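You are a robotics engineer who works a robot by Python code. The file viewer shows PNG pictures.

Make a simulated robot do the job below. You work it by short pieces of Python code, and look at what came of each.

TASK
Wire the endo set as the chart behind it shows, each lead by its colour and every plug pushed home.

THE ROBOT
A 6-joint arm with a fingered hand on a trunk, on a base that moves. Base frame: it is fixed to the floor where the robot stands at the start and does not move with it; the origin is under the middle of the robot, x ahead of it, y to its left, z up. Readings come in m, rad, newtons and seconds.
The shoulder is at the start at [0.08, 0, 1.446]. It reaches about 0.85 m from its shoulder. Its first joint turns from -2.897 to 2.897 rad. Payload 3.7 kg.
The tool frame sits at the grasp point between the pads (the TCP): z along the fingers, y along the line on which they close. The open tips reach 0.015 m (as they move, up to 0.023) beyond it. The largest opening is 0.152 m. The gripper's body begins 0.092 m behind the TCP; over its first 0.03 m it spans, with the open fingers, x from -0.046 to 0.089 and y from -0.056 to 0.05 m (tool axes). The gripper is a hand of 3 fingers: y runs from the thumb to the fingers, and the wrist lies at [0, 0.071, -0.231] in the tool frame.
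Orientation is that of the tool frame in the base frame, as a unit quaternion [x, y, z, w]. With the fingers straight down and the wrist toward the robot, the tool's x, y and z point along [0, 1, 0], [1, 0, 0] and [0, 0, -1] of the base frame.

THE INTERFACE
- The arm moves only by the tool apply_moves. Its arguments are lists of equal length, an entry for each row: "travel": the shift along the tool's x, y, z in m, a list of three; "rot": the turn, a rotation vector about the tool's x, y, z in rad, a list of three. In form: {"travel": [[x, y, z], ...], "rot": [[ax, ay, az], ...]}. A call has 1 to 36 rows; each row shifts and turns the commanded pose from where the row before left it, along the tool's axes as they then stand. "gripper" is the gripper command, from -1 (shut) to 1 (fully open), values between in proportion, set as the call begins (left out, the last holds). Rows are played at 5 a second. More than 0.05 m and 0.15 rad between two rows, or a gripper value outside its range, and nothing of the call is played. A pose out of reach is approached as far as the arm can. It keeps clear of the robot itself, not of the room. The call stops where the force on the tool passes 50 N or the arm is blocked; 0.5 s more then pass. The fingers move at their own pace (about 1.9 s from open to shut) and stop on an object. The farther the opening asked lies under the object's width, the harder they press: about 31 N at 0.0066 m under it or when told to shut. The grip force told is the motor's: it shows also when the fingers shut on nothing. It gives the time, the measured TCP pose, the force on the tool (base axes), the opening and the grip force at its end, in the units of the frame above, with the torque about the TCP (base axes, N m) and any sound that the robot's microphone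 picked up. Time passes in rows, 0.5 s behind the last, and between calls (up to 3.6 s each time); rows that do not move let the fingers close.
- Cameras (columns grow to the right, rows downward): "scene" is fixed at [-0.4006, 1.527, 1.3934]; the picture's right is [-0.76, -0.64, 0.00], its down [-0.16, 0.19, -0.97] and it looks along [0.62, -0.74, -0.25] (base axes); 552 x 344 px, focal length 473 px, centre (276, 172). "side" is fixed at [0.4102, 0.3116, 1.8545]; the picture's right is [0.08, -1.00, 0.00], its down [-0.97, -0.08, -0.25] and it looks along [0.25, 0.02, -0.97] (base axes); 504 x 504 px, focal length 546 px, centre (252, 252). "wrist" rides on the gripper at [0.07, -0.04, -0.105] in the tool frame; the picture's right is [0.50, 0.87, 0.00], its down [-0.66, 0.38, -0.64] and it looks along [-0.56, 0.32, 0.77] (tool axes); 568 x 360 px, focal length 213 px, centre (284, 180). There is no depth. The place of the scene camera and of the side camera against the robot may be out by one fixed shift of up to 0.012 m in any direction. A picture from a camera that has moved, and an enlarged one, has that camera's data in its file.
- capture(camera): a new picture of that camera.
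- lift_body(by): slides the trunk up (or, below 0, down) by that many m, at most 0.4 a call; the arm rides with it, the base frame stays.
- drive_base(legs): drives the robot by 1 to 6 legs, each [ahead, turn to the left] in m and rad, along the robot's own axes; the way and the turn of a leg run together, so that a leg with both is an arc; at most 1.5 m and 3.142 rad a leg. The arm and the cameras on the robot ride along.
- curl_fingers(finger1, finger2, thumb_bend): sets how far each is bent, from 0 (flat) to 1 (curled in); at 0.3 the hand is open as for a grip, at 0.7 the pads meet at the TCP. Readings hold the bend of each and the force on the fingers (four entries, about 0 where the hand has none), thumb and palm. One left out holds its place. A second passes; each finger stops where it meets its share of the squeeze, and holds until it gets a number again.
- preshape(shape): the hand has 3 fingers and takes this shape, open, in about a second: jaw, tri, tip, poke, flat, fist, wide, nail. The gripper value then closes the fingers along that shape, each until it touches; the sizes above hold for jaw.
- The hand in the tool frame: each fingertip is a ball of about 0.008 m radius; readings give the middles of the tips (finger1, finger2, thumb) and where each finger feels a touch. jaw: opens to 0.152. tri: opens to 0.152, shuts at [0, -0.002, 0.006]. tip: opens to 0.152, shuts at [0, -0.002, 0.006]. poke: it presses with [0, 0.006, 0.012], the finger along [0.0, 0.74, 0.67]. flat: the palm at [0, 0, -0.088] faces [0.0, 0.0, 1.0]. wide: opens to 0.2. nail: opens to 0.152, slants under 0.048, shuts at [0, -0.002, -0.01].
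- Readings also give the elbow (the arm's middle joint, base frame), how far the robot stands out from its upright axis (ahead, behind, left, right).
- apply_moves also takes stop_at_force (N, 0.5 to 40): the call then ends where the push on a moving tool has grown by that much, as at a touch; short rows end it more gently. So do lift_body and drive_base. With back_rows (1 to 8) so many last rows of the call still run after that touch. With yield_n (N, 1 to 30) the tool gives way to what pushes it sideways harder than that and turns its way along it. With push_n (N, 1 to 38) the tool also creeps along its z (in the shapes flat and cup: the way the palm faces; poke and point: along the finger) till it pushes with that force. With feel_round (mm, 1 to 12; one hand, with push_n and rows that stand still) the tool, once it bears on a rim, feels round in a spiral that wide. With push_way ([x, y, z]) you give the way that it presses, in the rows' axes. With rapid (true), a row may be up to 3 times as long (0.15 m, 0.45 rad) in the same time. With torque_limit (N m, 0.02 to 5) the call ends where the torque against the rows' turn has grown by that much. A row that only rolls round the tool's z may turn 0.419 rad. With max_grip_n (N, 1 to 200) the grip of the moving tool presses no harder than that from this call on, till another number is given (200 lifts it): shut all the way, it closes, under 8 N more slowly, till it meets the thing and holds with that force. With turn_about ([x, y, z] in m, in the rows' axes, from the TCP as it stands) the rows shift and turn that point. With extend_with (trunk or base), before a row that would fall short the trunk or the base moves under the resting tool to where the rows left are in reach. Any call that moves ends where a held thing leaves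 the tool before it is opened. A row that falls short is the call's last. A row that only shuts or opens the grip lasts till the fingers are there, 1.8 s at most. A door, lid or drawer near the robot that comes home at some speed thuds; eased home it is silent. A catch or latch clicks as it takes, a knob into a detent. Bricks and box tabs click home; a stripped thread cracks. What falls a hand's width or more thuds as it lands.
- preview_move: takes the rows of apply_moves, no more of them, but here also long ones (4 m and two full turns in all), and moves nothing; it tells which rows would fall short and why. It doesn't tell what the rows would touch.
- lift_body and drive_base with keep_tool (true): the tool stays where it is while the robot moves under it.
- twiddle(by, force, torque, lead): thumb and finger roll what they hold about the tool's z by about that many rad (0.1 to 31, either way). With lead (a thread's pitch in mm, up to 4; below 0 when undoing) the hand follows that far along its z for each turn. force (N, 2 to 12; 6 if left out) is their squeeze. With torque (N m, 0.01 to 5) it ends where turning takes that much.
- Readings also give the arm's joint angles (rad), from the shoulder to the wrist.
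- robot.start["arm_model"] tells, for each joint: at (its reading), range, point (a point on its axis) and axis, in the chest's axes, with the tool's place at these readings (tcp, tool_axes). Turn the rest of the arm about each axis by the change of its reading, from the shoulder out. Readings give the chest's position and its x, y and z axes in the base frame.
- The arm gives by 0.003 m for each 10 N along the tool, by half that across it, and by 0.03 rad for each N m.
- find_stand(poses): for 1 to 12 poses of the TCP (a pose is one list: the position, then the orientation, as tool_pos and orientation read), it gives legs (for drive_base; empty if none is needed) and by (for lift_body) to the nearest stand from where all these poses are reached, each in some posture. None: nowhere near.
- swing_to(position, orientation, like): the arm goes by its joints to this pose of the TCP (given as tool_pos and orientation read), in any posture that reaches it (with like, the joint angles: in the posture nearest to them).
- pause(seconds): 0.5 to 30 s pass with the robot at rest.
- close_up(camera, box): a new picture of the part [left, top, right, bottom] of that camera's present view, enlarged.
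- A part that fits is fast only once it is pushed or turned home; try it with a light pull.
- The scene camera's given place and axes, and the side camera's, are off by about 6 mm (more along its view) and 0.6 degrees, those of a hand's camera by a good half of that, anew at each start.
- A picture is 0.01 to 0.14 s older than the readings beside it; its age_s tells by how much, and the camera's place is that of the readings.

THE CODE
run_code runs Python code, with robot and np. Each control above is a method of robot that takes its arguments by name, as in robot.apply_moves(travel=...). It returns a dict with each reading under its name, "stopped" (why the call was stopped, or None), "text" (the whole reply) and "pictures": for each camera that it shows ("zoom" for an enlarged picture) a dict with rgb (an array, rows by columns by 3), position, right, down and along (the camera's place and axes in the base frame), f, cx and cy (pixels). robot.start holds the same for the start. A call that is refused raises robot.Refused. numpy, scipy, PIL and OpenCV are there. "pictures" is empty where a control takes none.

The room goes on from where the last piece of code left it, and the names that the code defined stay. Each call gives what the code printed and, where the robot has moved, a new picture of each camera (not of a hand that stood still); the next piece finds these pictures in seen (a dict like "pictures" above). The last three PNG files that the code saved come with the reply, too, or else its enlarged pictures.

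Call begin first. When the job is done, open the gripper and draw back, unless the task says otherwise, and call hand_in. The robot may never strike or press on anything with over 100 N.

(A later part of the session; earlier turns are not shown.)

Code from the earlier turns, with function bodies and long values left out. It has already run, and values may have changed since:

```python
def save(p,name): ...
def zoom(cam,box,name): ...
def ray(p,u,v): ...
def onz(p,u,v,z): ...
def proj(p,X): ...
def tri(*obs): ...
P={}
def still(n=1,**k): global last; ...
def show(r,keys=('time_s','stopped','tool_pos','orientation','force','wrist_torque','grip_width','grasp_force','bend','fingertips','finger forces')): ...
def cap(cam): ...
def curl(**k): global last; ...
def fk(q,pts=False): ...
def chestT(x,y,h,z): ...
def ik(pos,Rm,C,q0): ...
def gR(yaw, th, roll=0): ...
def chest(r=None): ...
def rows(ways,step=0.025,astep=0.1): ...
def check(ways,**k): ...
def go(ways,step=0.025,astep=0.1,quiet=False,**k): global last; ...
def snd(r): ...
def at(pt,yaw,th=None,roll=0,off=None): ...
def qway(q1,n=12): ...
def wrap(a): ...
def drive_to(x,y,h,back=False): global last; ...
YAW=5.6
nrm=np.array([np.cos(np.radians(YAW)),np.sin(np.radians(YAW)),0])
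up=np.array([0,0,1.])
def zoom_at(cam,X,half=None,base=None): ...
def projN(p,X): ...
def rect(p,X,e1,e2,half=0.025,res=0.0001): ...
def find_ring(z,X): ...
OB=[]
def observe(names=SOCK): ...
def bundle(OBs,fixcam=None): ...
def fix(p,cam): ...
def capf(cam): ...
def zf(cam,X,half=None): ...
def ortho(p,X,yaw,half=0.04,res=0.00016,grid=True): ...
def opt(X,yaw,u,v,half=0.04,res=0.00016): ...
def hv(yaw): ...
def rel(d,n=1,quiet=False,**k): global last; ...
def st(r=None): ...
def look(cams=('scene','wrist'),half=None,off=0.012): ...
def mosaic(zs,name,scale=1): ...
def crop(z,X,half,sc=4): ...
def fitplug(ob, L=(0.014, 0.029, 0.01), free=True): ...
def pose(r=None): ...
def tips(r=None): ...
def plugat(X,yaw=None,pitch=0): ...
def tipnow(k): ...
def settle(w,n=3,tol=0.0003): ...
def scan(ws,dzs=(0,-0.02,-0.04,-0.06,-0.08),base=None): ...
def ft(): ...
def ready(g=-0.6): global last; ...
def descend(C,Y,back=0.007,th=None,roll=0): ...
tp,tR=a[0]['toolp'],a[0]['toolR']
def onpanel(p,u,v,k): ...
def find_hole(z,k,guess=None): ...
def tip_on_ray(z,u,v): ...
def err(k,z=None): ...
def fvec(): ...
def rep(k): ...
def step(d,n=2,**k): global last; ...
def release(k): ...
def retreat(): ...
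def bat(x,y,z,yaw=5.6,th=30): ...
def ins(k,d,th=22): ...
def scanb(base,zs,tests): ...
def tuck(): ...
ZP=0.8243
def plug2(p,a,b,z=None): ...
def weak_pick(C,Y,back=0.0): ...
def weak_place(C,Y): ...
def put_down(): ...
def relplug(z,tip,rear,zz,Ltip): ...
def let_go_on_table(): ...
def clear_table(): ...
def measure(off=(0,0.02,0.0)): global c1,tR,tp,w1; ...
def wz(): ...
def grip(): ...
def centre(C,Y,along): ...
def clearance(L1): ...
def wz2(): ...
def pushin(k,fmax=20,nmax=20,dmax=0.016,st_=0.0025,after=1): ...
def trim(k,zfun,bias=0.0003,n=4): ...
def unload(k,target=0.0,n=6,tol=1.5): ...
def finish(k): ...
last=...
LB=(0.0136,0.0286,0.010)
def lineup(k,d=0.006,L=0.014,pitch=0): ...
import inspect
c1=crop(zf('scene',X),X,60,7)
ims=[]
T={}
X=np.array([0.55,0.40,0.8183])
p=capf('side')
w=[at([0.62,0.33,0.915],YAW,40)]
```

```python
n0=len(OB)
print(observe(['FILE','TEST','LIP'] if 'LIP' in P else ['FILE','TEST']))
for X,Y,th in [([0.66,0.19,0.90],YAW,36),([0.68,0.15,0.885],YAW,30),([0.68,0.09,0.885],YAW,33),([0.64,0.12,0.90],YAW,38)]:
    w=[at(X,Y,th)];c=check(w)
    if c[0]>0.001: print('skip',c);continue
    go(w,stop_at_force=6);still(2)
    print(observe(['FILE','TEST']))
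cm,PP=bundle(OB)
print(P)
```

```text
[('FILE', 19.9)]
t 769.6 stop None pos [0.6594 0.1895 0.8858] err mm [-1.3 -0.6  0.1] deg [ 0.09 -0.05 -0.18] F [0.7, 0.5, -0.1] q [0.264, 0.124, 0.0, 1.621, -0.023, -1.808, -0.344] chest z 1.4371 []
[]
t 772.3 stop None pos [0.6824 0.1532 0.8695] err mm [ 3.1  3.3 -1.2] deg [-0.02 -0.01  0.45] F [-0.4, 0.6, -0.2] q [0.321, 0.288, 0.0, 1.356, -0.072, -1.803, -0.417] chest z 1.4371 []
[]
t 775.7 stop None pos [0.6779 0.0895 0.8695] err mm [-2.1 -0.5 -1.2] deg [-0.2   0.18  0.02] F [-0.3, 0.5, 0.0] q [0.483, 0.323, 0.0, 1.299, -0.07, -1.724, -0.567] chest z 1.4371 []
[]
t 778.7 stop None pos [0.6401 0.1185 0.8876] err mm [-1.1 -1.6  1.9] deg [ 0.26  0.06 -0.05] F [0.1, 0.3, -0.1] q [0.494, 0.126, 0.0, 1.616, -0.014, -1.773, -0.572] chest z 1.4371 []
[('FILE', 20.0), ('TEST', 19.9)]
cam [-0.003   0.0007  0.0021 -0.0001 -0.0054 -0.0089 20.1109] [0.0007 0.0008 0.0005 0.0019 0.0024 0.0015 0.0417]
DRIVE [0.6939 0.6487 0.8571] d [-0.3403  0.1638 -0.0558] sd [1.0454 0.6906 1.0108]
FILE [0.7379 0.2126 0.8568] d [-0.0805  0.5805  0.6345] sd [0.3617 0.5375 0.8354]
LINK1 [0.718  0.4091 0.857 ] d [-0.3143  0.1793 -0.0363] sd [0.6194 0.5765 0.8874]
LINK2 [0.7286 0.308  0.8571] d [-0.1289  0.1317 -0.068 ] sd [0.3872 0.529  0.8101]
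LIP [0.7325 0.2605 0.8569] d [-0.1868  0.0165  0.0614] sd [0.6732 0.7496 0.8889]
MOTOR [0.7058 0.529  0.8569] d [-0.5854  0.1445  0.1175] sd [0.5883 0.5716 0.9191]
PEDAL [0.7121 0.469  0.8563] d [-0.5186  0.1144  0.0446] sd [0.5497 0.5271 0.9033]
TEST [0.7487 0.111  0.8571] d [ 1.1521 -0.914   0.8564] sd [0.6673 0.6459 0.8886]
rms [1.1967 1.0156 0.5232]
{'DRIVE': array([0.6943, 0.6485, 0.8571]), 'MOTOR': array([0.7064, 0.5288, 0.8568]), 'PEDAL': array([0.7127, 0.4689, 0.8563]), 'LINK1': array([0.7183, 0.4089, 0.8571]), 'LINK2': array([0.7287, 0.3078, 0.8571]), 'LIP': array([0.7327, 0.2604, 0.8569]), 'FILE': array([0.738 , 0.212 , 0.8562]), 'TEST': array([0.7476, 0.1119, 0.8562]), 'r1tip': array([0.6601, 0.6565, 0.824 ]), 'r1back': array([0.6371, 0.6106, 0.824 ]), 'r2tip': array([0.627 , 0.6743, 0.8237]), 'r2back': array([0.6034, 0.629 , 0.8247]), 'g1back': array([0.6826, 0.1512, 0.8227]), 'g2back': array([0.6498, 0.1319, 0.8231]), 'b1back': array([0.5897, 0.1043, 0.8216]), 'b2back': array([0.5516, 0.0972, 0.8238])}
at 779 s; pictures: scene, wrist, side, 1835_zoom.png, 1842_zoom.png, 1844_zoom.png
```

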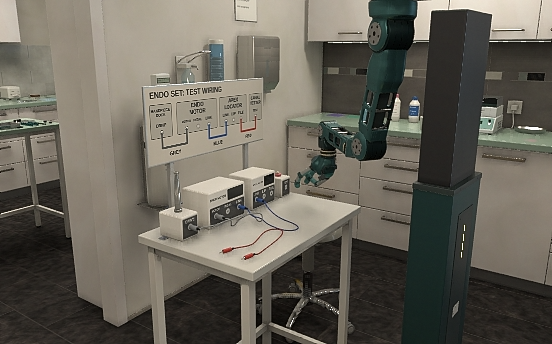

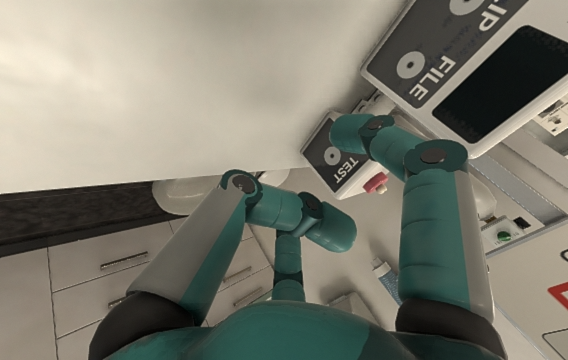

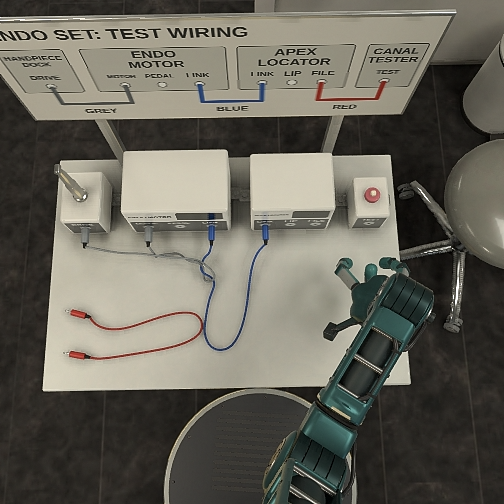

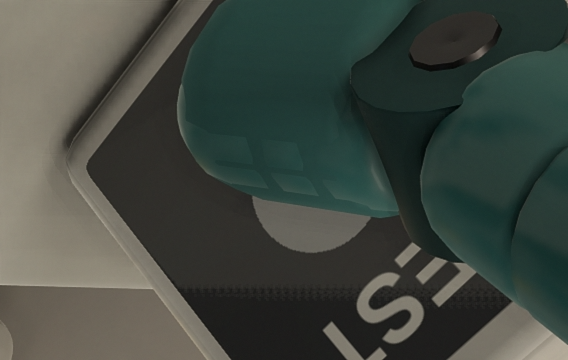

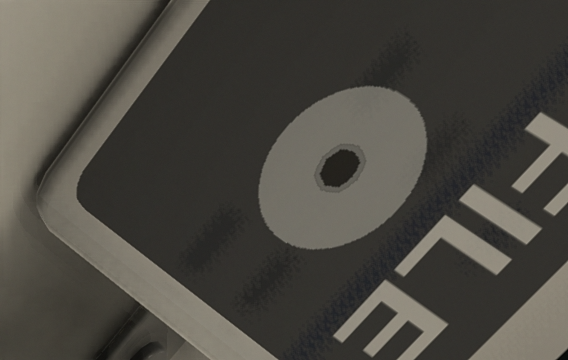

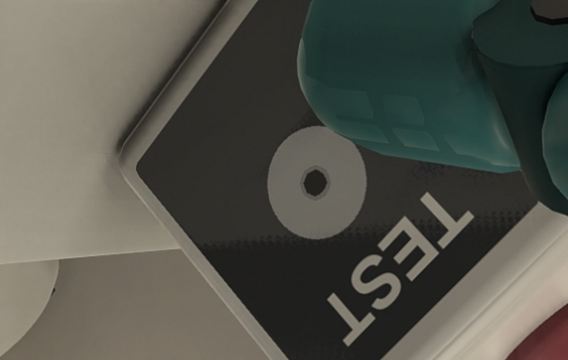

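```python
P['FILE']=PP['FILE'].copy();P['TEST']=PP['TEST'].copy()
T={'TESTin':at(P['TEST']-nrm*0.008,YAW,16),'TESTin22':at(P['TEST']-nrm*0.008,YAW,22),'TESTup':at(P['TEST']-nrm*0.035+up*0.035,YAW,16),'FILEin':at(P['FILE']-nrm*0.008,YAW,16),'FILEup':at(P['FILE']-nrm*0.035+up*0.035,YAW,16),'r1':at([0.537,0.648,0.825],75,25),'r1h':at([0.537,0.648,0.875],75,26),'r2':at([0.51,0.52,0.825],115,25),'r2h':at([0.51,0.52,0.875],115,26),'meas':at([0.6,0.2,0.862],42,22)}
scanb(tuple(last['robot x, y, heading']),[1.437,1.42,1.405,1.39],T)
w=[at([0.60,0.25,0.91],20,40),at([0.56,0.48,0.91],50,38),at([0.537,0.635,0.90],75,33)];c=check(w);print(c)
if c[0]<0.001:
    go(w,stop_at_force=None) if False else go(w)
    ready()
    C=np.array([0.537,0.648,ZP]);Y=78
    w=[at(C+[0,0,0.048],Y,26)];print(check(w));go(w,step=0.012);still(2)
    mosaic([ortho(zf('wrist',C,70),C,Y,0.045,0.0001)],'a.png')
```

```text
(0.1729, 0.2622, 0.023) 1.437 TESTin:X10(0.24/-1.45) TESTin22:0.43/-1.48 TESTup:0.82/-1.84 FILEin:0.63/-1.70 FILEup:1.09/-1.99 r1:0.72/-1.50 r1h:1.07/-1.75 r2:1.31/-1.55 r2h:1.52/-1.74 meas:1.53/-1.82
(0.1729, 0.2622, 0.023) 1.42 TESTin:X3(0.24/-1.50) TESTin22:0.65/-1.62 TESTup:0.92/-1.92 FILEin:0.77/-1.81 FILEup:X9(1.12/-2.01) r1:0.85/-1.60 r1h:1.15/-1.82 r2:1.39/-1.62 r2h:1.59/-1.80 meas:1.60/-1.89
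(0.1729, 0.2622, 0.023) 1.405 TESTin:0.44/-1.65 TESTin22:0.77/-1.71 TESTup:1.00/-1.98 FILEin:0.87/-1.88 FILEup:X21(1.15/-2.01) r1:0.95/-1.68 r1h:1.22/-1.88 r2:1.45/-1.68 r2h:1.64/-1.85 meas:1.65/-1.94
(0.1729, 0.2622, 0.023) 1.39 TESTin:0.62/-1.77 TESTin22:0.86/-1.79 TESTup:X7(1.01/-2.01) FILEin:0.95/-1.95 FILEup:X32(1.18/-2.01) r1:1.03/-1.75 r1h:1.27/-1.94 r2:1.51/-1.73 r2h:1.69/-1.91 meas:1.70/-1.99
(np.float64(0.0), array([-0.83,  0.33,  0.  ,  1.35, -0.06, -1.78, -0.47]))
t 784.3 stop None pos [0.5391 0.6374 0.8848] err mm [ 2.1  2.4 -0.9] deg [-0.29 -0.01 -0.34] F [-1.0, -0.3, 0.1] q [-0.831, 0.335, 0.0, 1.335, -0.059, -1.784, -0.463] chest z 1.4371 []
789.8 [0.68, 0.68, 1.0] [[0.0197, 0.0116, -0.0092], [-0.0199, 0.0119, -0.0093]] [0.0, 0.0]
(np.float64(0.0), array([-0.87,  0.46,  0.  ,  1.05, -0.11, -1.73, -0.48]))
t 790.8 stop None pos [0.5391 0.646  0.8573] err mm [ 2.5 -0.3 -0.8] deg [ 0.04 -0.1   0.07] F [0.6, 0.0, -1.1] q [-0.869, 0.459, 0.0, 1.052, -0.112, -1.724, -0.478] chest z 1.4371 []
at 791 s; pictures: scene, wrist, side, a.png
```

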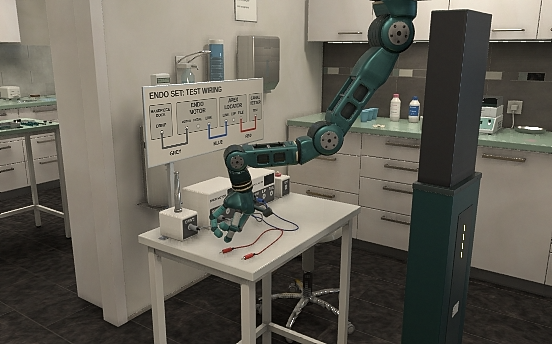

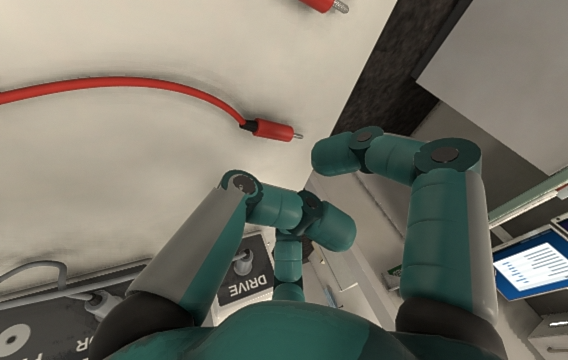

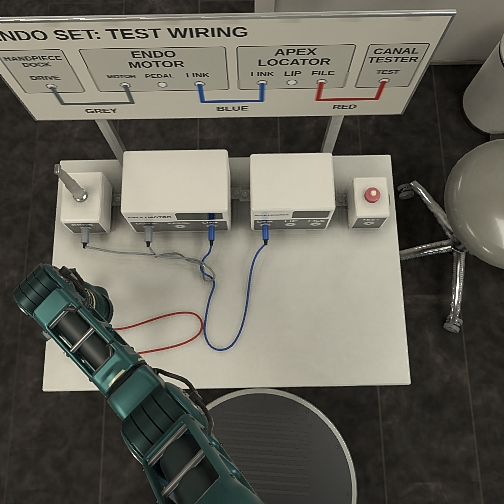

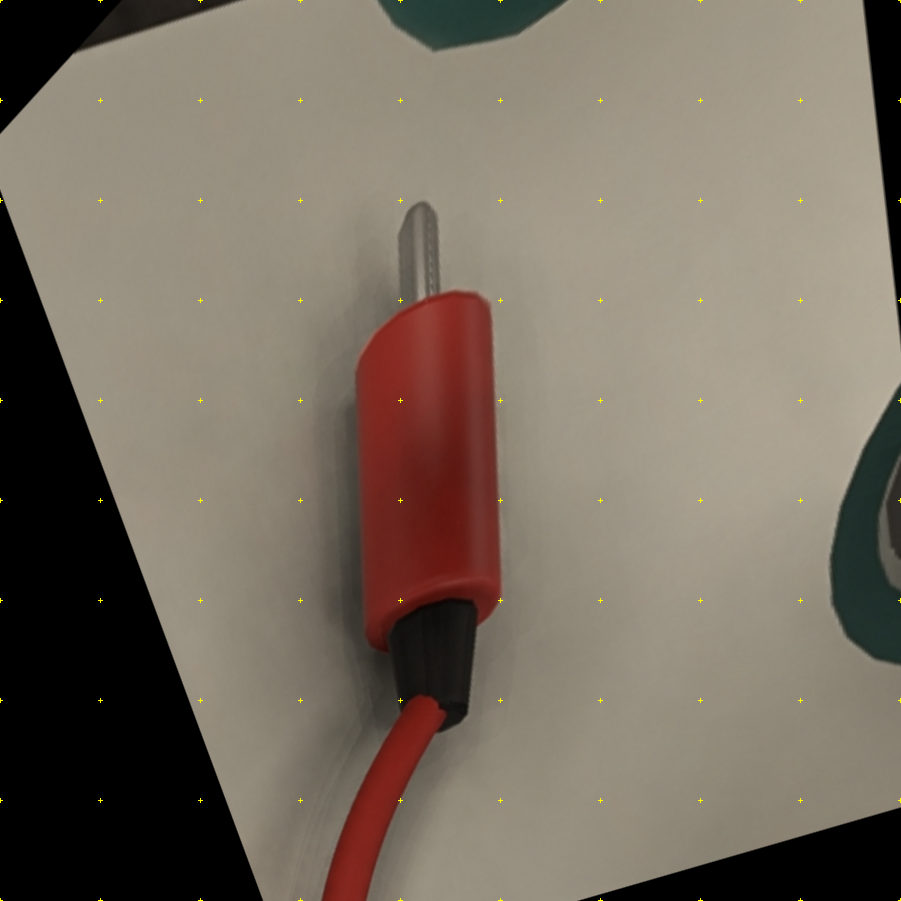

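```python
C=opt(C,Y,428,476,0.045,0.0001);Y=Y+1.8;print(C,Y)
if descend(C,Y,0.007,th=26):
    clear_table();centre(C,Y,-0.003);clear_table()
    print(tips(),last['finger forces'])
    mosaic([wz()],'b.png',2)
```

```text
[0.5343 0.6459 0.8243] 79.8
t 792.2 stop None pos [0.532  0.6378 0.8337] err mm [-0.7  0.5 -0.1] deg [ 0.13 -0.11 -0.07] F [0.5, -0.4, -0.6] q [-0.867, 0.44, 0.0, 0.995, -0.119, -1.644, -0.501] chest z 1.4371 []
t 796.6 stop stopped in row 14: the force on the tool changed by as much as was asked; the commanded pose now lies on the row's line, as far along as the tool got pos [0.5318 0.6377 0.8166] err mm [-0.9  0.4  5.8] deg [0.06 0.13 0.34] F [-0.3, 0.0, -0.4] q [-0.866, 0.468, 0.0, 0.878, -0.119, -1.557, -0.497] chest z 1.4371 []
  bend [0.68, 0.68, 1.0] tips [[0.0197, 0.0116, -0.0092], [-0.0199, 0.0119, -0.0093]] ff [0.5, 0.2] touch [[0.0183, 0.0053, -0.0022], None, None] F [-0.28, 0.44, 0.91] None
[[0.5134 0.6471 0.83  ]
 [0.5525 0.6406 0.8301]
 [0.5339 0.6452 0.8649]]
  bend [0.68, 0.68, 1.0] tips [[0.0197, 0.0116, -0.0092], [-0.0199, 0.0119, -0.0093]] ff [0.1, 0.0] touch None F [0.1, 0.14, -0.04] None
along -0.0018 left 0.001
  bend [0.68, 0.68, 1.0] tips [[0.0197, 0.0116, -0.0092], [-0.0199, 0.0119, -0.0093]] ff [0.1, 0.0] touch None F [0.1, 0.14, -0.04] None
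[[0.5135 0.6476 0.8298]
 [0.5526 0.641  0.83  ]
 [0.534  0.6457 0.8647]] [0.1, 0.0, 0.0, 0.0, 0.0, 0.1]
at 799 s; pictures: scene, wrist, side, b.png
```

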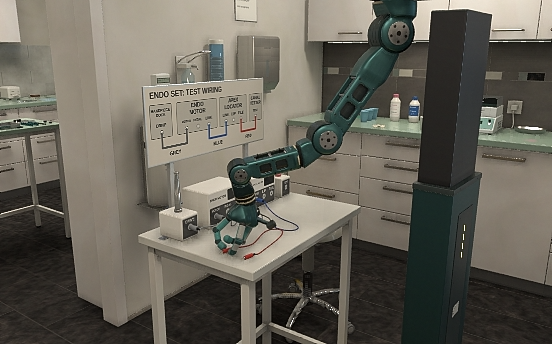

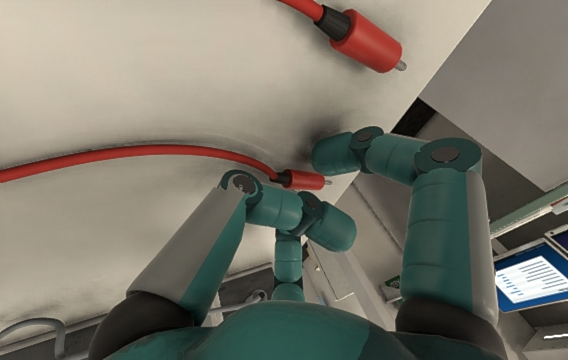

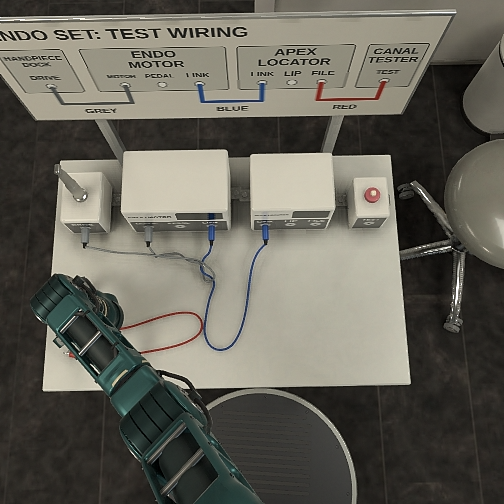

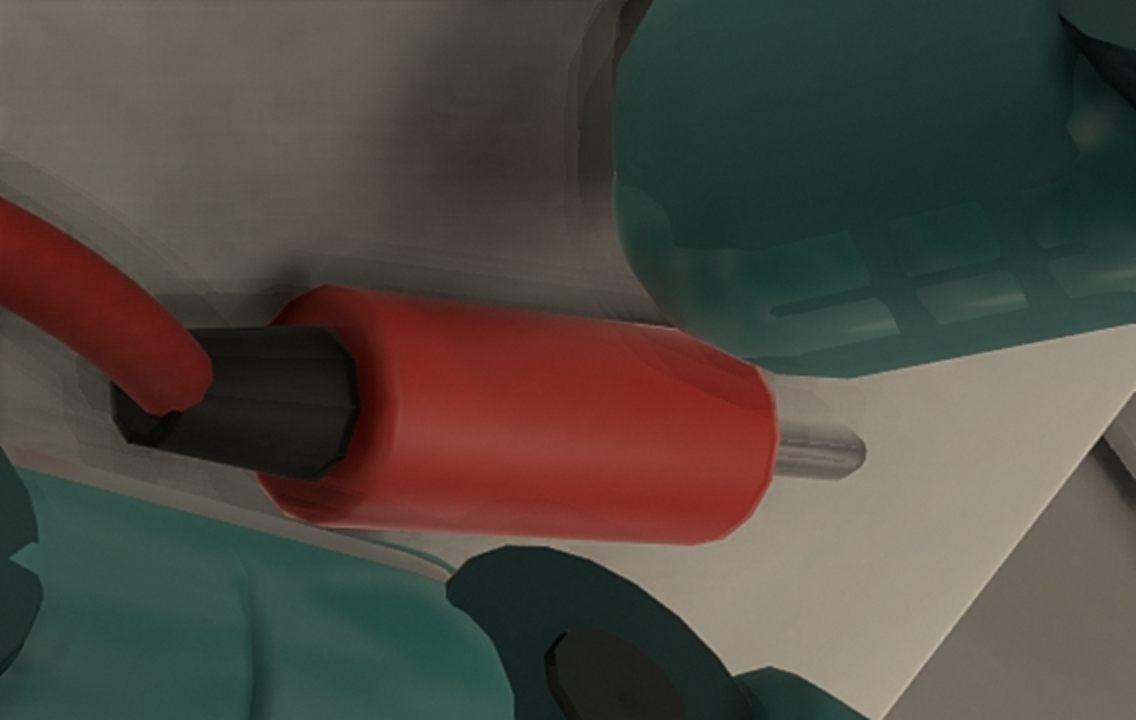

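```python
step(-hv(Y)*0.0012-hv(Y+90)*0.0006);clear_table();m=tips()[:2].mean(0)-C;print(m@hv(Y),m@hv(Y+90))
still(1,max_grip_n=5);curl(finger1=0.93,finger2=0.93);st()
for i in range(4):
    if min(last['finger forces'][:2])>1.0: break
    still(2);st()
w0=wz()
still(2,max_grip_n=200);st();still(2);st()
mosaic([w0,wz()],'b.png',1)
```

```text
bend [0.68, 0.68, 1.0] tips [[0.0197, 0.0116, -0.0092], [-0.0199, 0.0119, -0.0093]] ff [0.1, 0.1] touch None F [-0.42, -0.05, -0.09] None
-0.0031350046602402074 -0.0013660067665201047
  bend [0.72, 0.72, 1.0] tips [[0.013, 0.0081, -0.0125], [-0.0137, 0.0075, -0.0121]] ff [1.1, 1.1] touch [[0.0061, 0.0092, -0.0048], [-0.006, 0.0093, -0.0043], None] F [-0.05, 0.05, 0.07] None
  bend [0.72, 0.72, 1.0] tips [[0.0128, 0.0086, -0.011], [-0.0137, 0.0075, -0.0121]] ff [3.6, 3.4] touch [[0.0059, 0.0091, -0.0038], [-0.0056, 0.009, -0.0036], None] F [-0.17, 0.1, 0.57] None
  bend [0.72, 0.72, 1.0] tips [[0.0128, 0.0086, -0.011], [-0.0137, 0.0075, -0.0121]] ff [3.7, 3.3] touch [[0.0061, 0.0086, -0.0041], [-0.0063, 0.0096, -0.0038], None] F [0.14, -0.2, 1.11] None
at 804 s; pictures: scene, wrist, side, b.png
```

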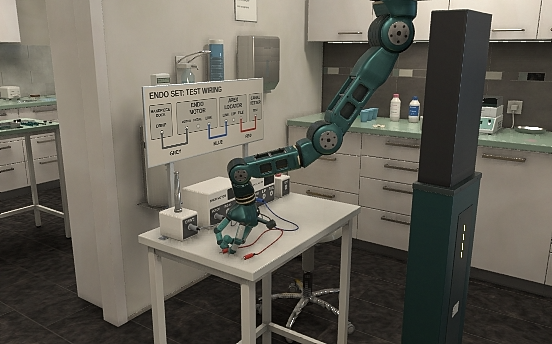

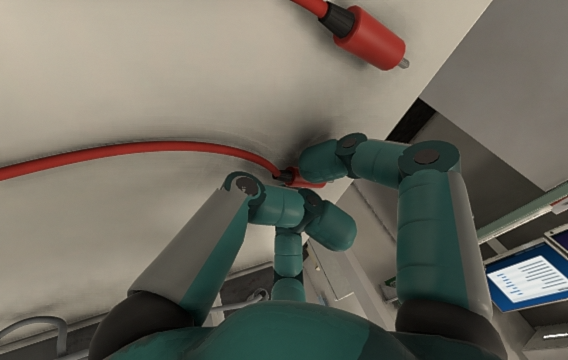

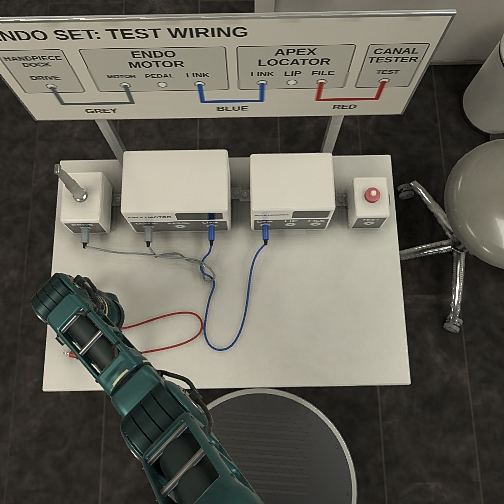

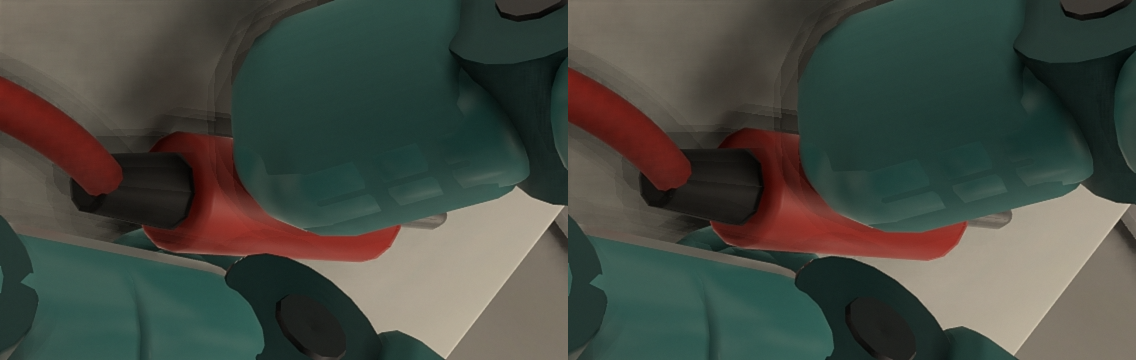

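```python
rel([0,0,0.003],n=3,quiet=True);st()
still(4);st()
w0=wz()
rel([0,0,0.005],n=3,quiet=True);st()
still(4);st()
mosaic([w0,wz()],'b.png',1);print(last['grasp_force'])
```

```text
bend [0.72, 0.72, 1.0] tips [[0.0128, 0.0086, -0.011], [-0.0137, 0.0075, -0.0121]] ff [3.1, 3.1] touch [[0.0051, 0.0089, -0.0035], [-0.0067, 0.0087, -0.0035], None] F [0.1, -0.4, 0.4] None
  bend [0.72, 0.72, 1.0] tips [[0.0128, 0.0086, -0.011], [-0.0137, 0.0075, -0.0121]] ff [3.1, 3.1] touch [[0.0059, 0.0081, -0.0041], [-0.0061, 0.0093, -0.0042], None] F [0.17, -0.05, 0.33] None
  bend [0.72, 0.72, 1.0] tips [[0.0128, 0.0086, -0.011], [-0.0137, 0.0075, -0.0121]] ff [3.1, 3.1] touch [[0.0056, 0.0084, -0.0039], [-0.0062, 0.0091, -0.004], None] F [0.5, -0.4, -0.3] None
  bend [0.72, 0.72, 1.0] tips [[0.0128, 0.0086, -0.011], [-0.0137, 0.0075, -0.0121]] ff [3.1, 3.2] touch [[0.0065, 0.0087, -0.004], [-0.0055, 0.0094, -0.0045], None] F [0.1, 0.09, -0.14] None
3.3
at 808 s; pictures: scene, wrist, side, b.png
```

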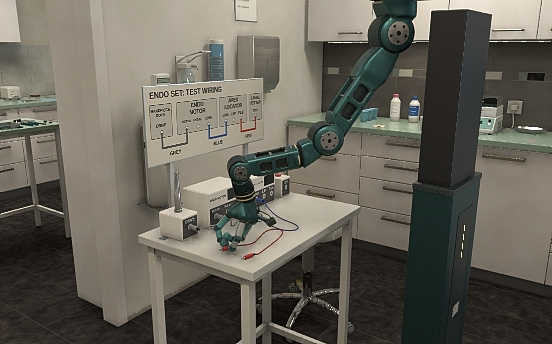

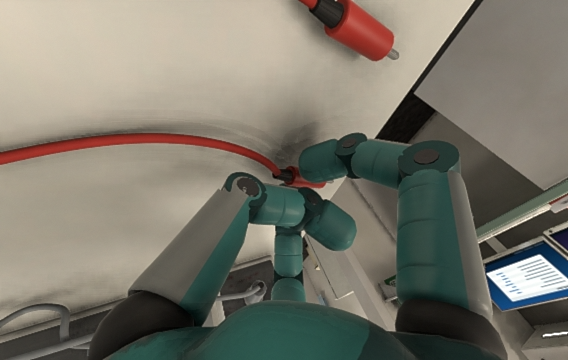

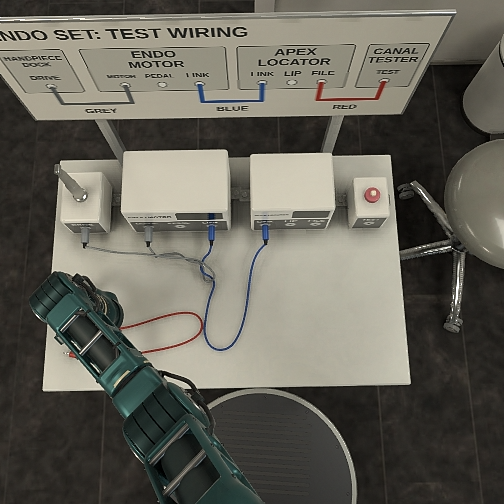

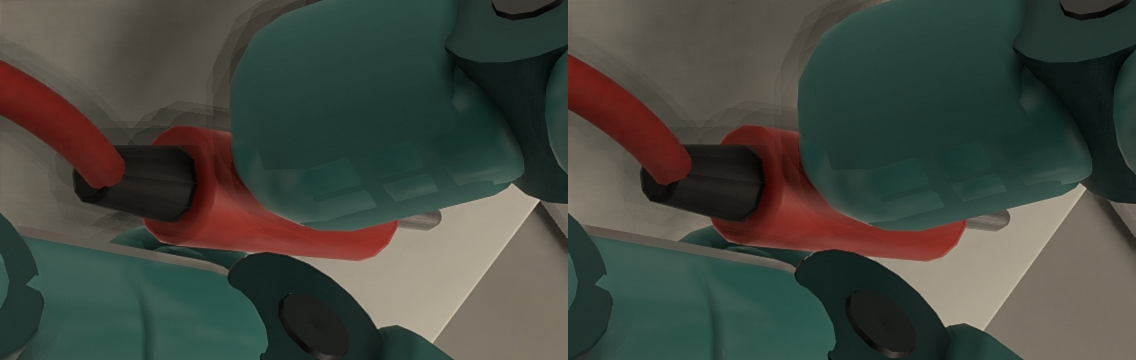

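```python
rel([0,0,-0.012],n=10,stop_at_force=3,quiet=True);still(2);st();print(tips())
for i in range(4):
    if last['mean force'][2]>3.5: break
    step(-up*0.0007);st()
print(tips())
w0=wz()
mosaic([w0],'b.png',2)
```

```text
bend [0.73, 0.73, 1.0] tips [[0.0139, 0.0078, -0.0118], [-0.0133, 0.0077, -0.0122]] ff [4.7, 3.3] touch [[0.0068, 0.0058, -0.0046], [-0.006, 0.0085, -0.0056], None] F [-0.2, -0.02, 1.54] None
[[0.52   0.6415 0.8309]
 [0.5467 0.6366 0.8312]
 [0.5344 0.647  0.865 ]]
  bend [0.73, 0.73, 1.0] tips [[0.0139, 0.0078, -0.0118], [-0.0133, 0.0077, -0.0122]] ff [7.8, 5.4] touch [[0.0078, 0.005, -0.0044], [-0.0071, 0.0068, -0.0053], None] F [-0.74, -0.86, 3.77] None
[[0.5202 0.642  0.8305]
 [0.547  0.6371 0.8308]
 [0.5346 0.6474 0.8646]]
at 812 s; pictures: scene, wrist, side, b.png
```

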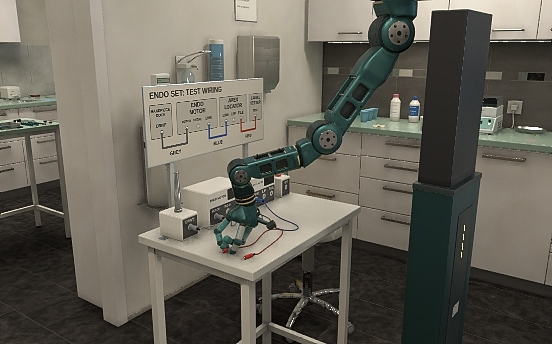

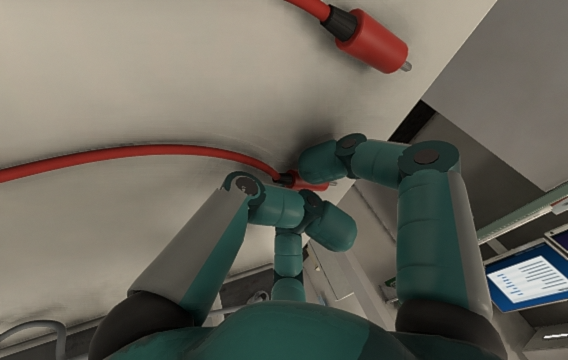

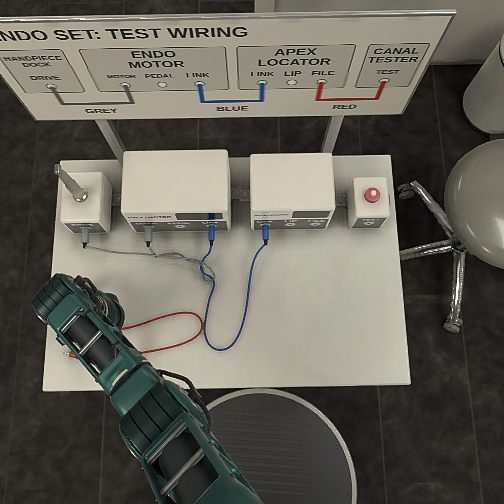

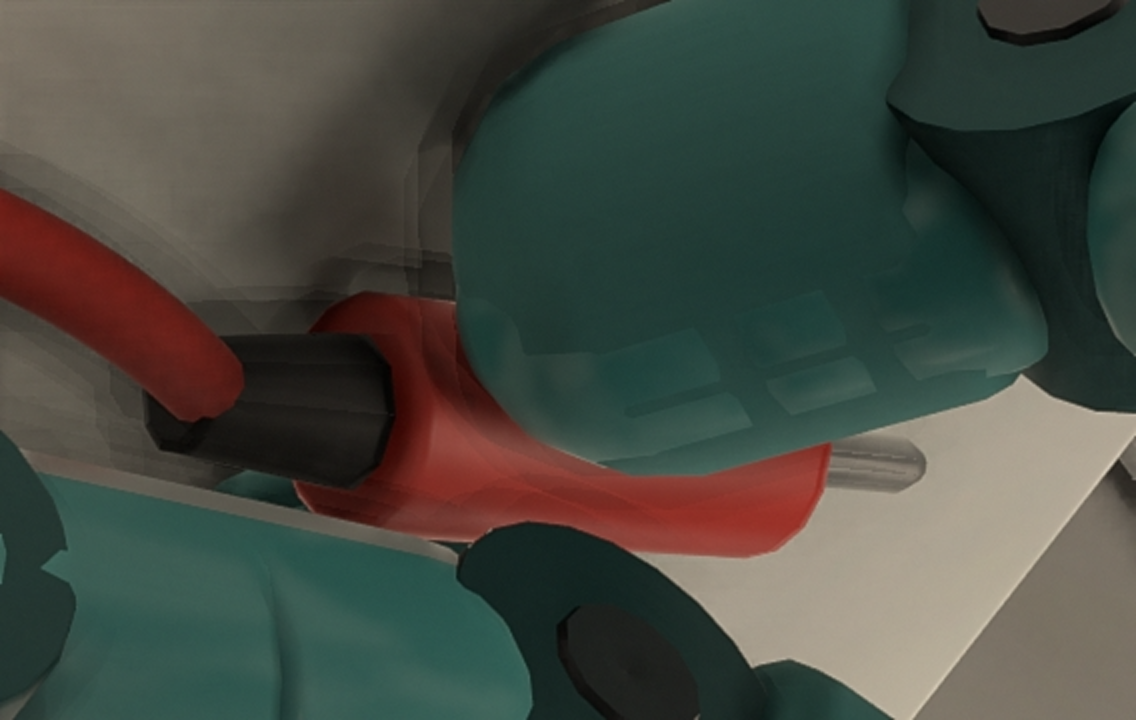

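```python
step(up*0.0004);st()
curl(finger1=0.93,finger2=0.93);st()
still(2);st()
w0=wz()
rel([0,0,0.007],n=5,quiet=True);st();still(3);st()
mosaic([w0,wz()],'b.png',1)
```

```text
bend [0.73, 0.73, 1.0] tips [[0.0134, 0.0063, -0.0121], [-0.0133, 0.0077, -0.0122]] ff [6.2, 3.7] touch [[0.0063, 0.0048, -0.005], [-0.0056, 0.008, -0.0055], None] F [-0.34, -0.1, 3.09] None
  bend [0.72, 0.72, 1.0] tips [[0.0108, 0.0069, -0.0076], [-0.0116, 0.0069, -0.0082]] ff [16.2, 16.8] touch [[0.0071, 0.004, -0.0016], [-0.0075, 0.0042, -0.0015], None] F [-0.71, -1.25, 10.87] None
  bend [0.72, 0.72, 1.0] tips [[0.0109, 0.0062, -0.0068], [-0.0112, 0.0072, -0.0071]] ff [12.5, 11.1] touch [[0.0061, 0.0047, -0.0022], [-0.0062, 0.006, -0.0037], None] F [-0.84, -1.07, 12.88] stopped in row 2: the held thing left the tool; the commanded pose is now the measured one
  bend [0.72, 0.72, 1.0] tips [[0.0109, 0.0062, -0.0068], [-0.0104, 0.0067, -0.0079]] ff [9.6, 9.7] touch [[0.0054, 0.0068, -0.0029], [-0.0042, 0.0068, -0.0031], None] F [0.1, 0.6, 0.7] None
  bend [0.72, 0.72, 1.0] tips [[0.0109, 0.0062, -0.0068], [-0.0104, 0.0067, -0.0079]] ff [9.5, 9.7] touch [[0.0053, 0.0064, -0.0034], [-0.0057, 0.0064, -0.0028], None] F [0.39, 0.33, 0.18] None
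at 818 s; pictures: scene, wrist, side, b.png
```

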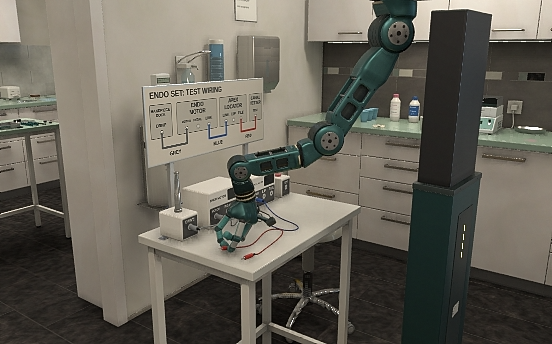

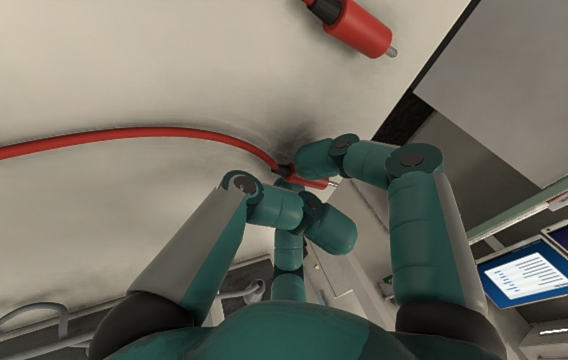

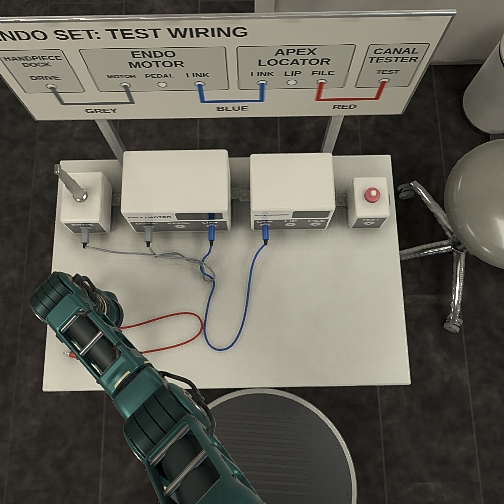

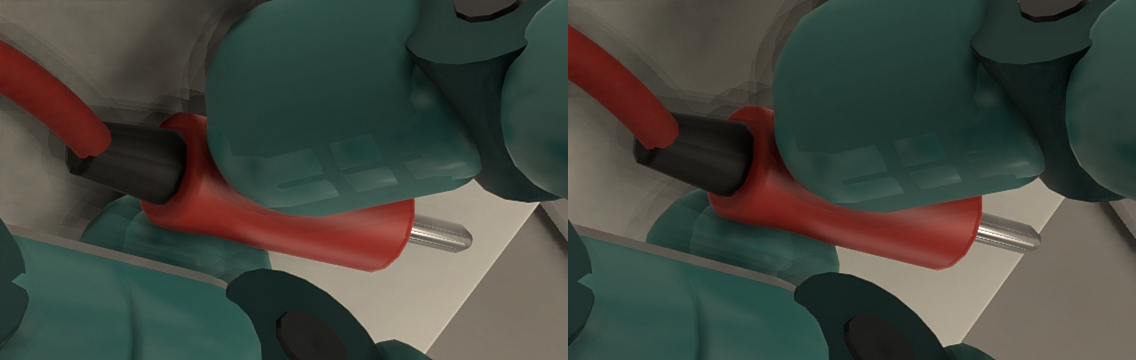

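```python
def onx(w,u,v,x=None):
    T_=np.array(last['fingertips']);x=T_[:2,0].mean() if x is None else x
    d=np.array(w['along'])+np.array(w['right'])*(u-w['cx'])/w['f']+np.array(w['down'])*(v-w['cy'])/w['f']
    o=w['toolR'].T@(np.array(w['position'])-w['toolp']);d=w['toolR'].T@d
    return o+d*(x-o[0])/d[0]
def quick(w,tip,rear):
    a=onx(w,*tip);b=onx(w,*rear);d=a-b
    print('tip',a.round(4),'relief end',b.round(4),'len',round(np.linalg.norm(d),4),'theta_level',round(np.degrees(np.arctan2(d[2],d[1])),1));return a,d/np.linalg.norm(d)
w1=wz()
TIP,DIR=quick(w1,(472,241),(80,143));clearance(0.0136)
mosaic([w1],'b.png',2)
```

```text
tip [0.0003 0.0412 0.0108] relief end [ 0.0003 -0.0111 -0.005 ] len 0.0546 theta_level 16.8
body front 28.9 hinge ~ 21.2 thumb 23.9
at 818 s; pictures: b.png
```

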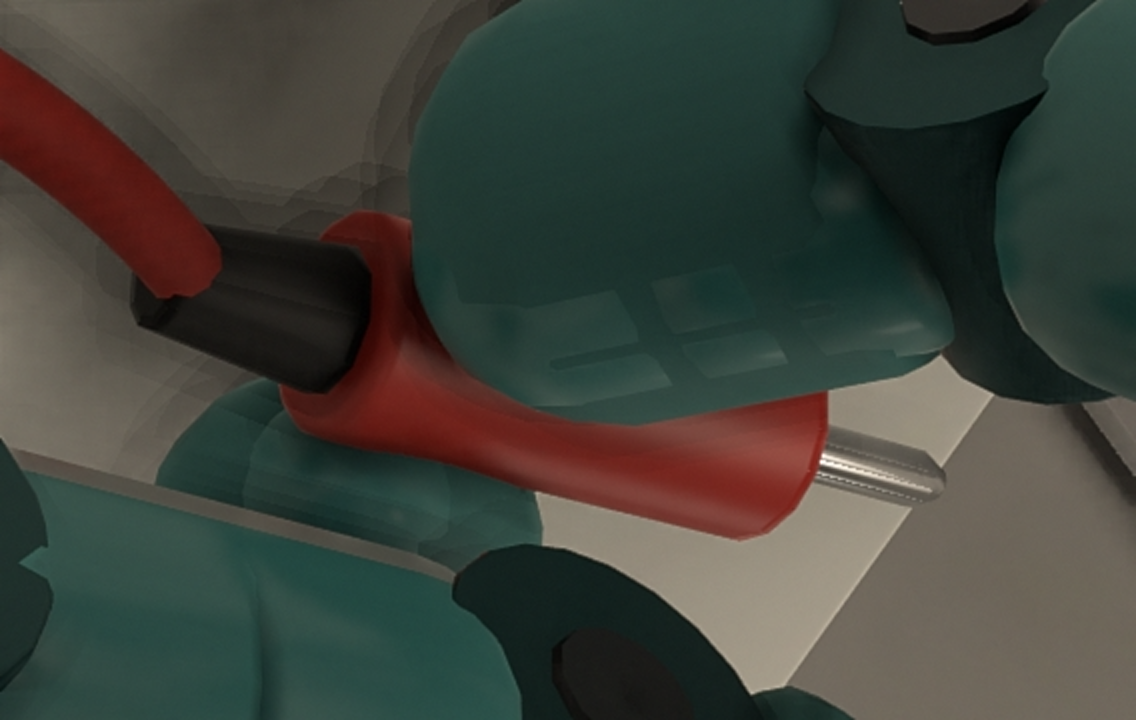

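```python
w=[at([0.54,0.63,0.85],75,26),at([0.55,0.58,0.852],42,24)];print(check(w))
go(w,step=0.012,astep=0.07);st()
measure((0,0.012,0.0));st()
```

```text
(np.float64(0.0), array([-0.8 ,  0.33,  0.  ,  1.2 ,  0.02, -1.8 ,  0.08]))
t 820.3 stop None pos [0.5466 0.5796 0.8374] err mm [-1.8  1.1 -0.4] deg [-0.01  0.24  0.13] F [0.7, -0.2, 0.2] q [-0.803, 0.323, 0.0, 1.203, 0.026, -1.805, 0.089] chest z 1.4368 []
  bend [0.72, 0.72, 1.0] tips [[0.0109, 0.0062, -0.0068], [-0.0104, 0.0067, -0.0079]] ff [9.4, 9.6] touch [[0.005, 0.007, -0.0034], [-0.005, 0.0067, -0.0033], None] F [0.7, -0.2, 0.2] None
  bend [0.72, 0.72, 1.0] tips [[0.0109, 0.0062, -0.0068], [-0.0104, 0.0067, -0.0079]] ff [9.4, 9.6] touch [[0.0049, 0.0073, -0.003], [-0.005, 0.0067, -0.0029], None] F [-0.15, 0.09, 0.07] None
at 821 s; pictures: scene, wrist, side, a.png, b.png
```

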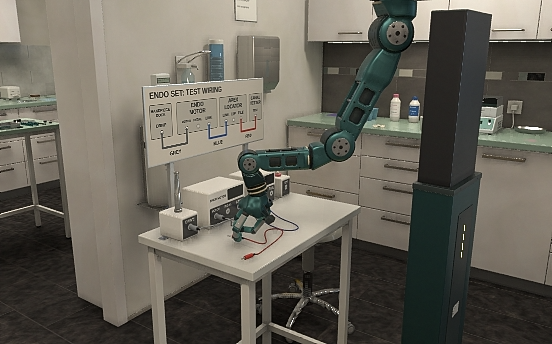

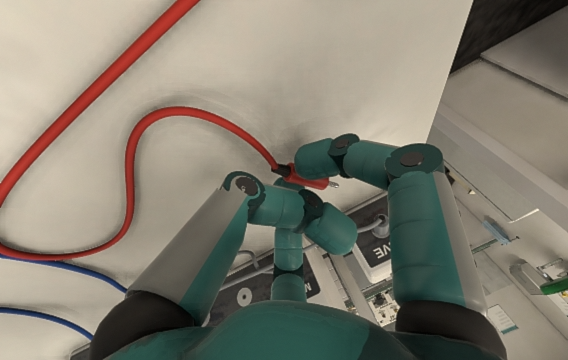

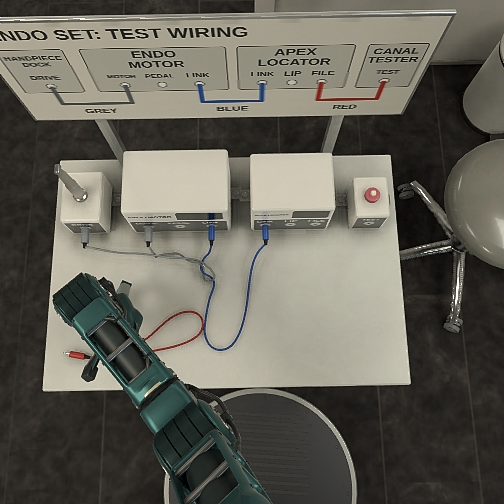

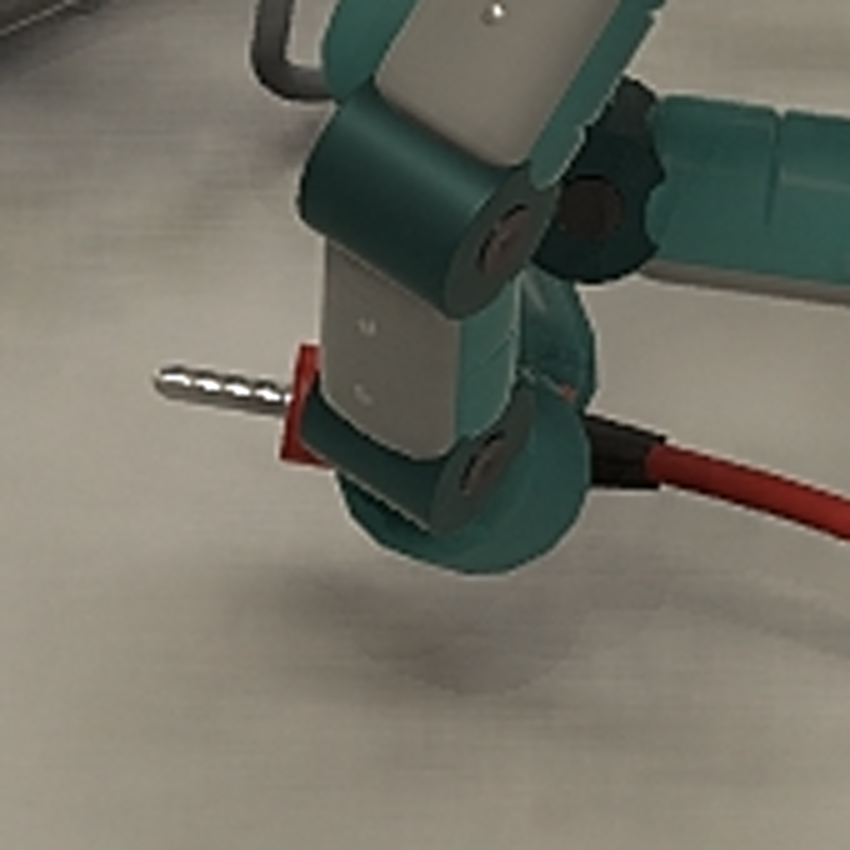

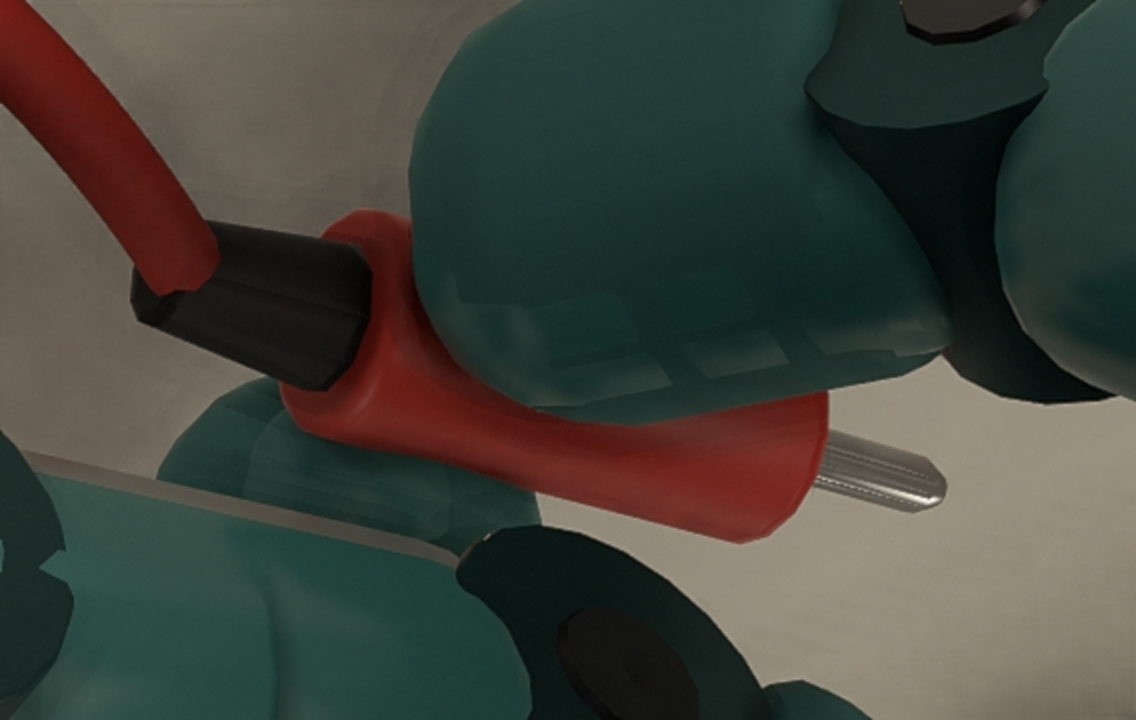

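```python
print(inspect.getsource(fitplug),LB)
TIP,DIR=fitplug([(c1,tp,tR,0,152,380,5e-4),(c1,tp,tR,1,291,402,5e-4),(c1,tp,tR,3,662,462,5e-4),(w1,tp,tR,0,943/2,488/2,3e-4),(w1,tp,tR,3,167/2,275/2,3e-4)],LB)
print(TIP,DIR);clearance(0.0136)
```

```text
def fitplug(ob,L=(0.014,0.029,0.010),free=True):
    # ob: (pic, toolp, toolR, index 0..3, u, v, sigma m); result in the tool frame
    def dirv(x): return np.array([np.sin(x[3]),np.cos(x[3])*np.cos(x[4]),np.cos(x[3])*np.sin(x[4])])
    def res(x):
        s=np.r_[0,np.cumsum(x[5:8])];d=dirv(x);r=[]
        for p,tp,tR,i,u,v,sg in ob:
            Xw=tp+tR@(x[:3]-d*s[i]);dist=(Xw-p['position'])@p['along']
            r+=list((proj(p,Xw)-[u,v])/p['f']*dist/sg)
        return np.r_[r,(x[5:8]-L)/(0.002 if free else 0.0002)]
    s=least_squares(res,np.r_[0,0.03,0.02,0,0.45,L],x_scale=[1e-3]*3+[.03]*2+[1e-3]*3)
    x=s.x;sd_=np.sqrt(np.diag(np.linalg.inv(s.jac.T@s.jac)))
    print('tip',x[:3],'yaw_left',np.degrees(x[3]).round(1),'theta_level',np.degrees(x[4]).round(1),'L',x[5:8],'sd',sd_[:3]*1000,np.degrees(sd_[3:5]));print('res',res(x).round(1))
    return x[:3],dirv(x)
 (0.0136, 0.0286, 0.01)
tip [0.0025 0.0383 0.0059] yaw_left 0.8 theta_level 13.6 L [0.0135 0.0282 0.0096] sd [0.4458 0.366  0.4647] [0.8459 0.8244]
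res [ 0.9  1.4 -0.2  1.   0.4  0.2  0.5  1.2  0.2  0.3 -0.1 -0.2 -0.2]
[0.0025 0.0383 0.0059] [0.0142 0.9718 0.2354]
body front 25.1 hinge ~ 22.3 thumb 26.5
at 821 s; pictures: none, as the robot has not moved
```

```python
w=[at([0.555,0.55,0.89],35,33),at([0.575,0.40,0.895],20,35),at([0.60,0.26,0.885],10,33)];c=check(w);print(c)
if c[0]<0.001:
    go(w,step=0.018,astep=0.07);st()
    mosaic([wz()],'b.png',1)
```

```text
(np.float64(0.0), array([ 0.08, -0.04,  0.  ,  1.78, -0.03, -1.85, -0.24]))
t 825.3 stop None pos [0.5975 0.2566 0.8713] err mm [-2.5 -3.4  0.7] deg [-0.15 -0.19 -0.19] F [0.3, -0.1, -0.7] q [0.086, -0.054, 0.0, 1.794, -0.033, -1.854, -0.244] chest z 1.4368 []
  bend [0.72, 0.72, 1.0] tips [[0.0109, 0.0062, -0.0068], [-0.0104, 0.0067, -0.0079]] ff [9.1, 9.1] touch [[0.0054, 0.0072, -0.0029], [-0.0051, 0.0065, -0.0029], None] F [0.3, -0.1, -0.7] None
at 825 s; pictures: scene, wrist, side, b.png
```

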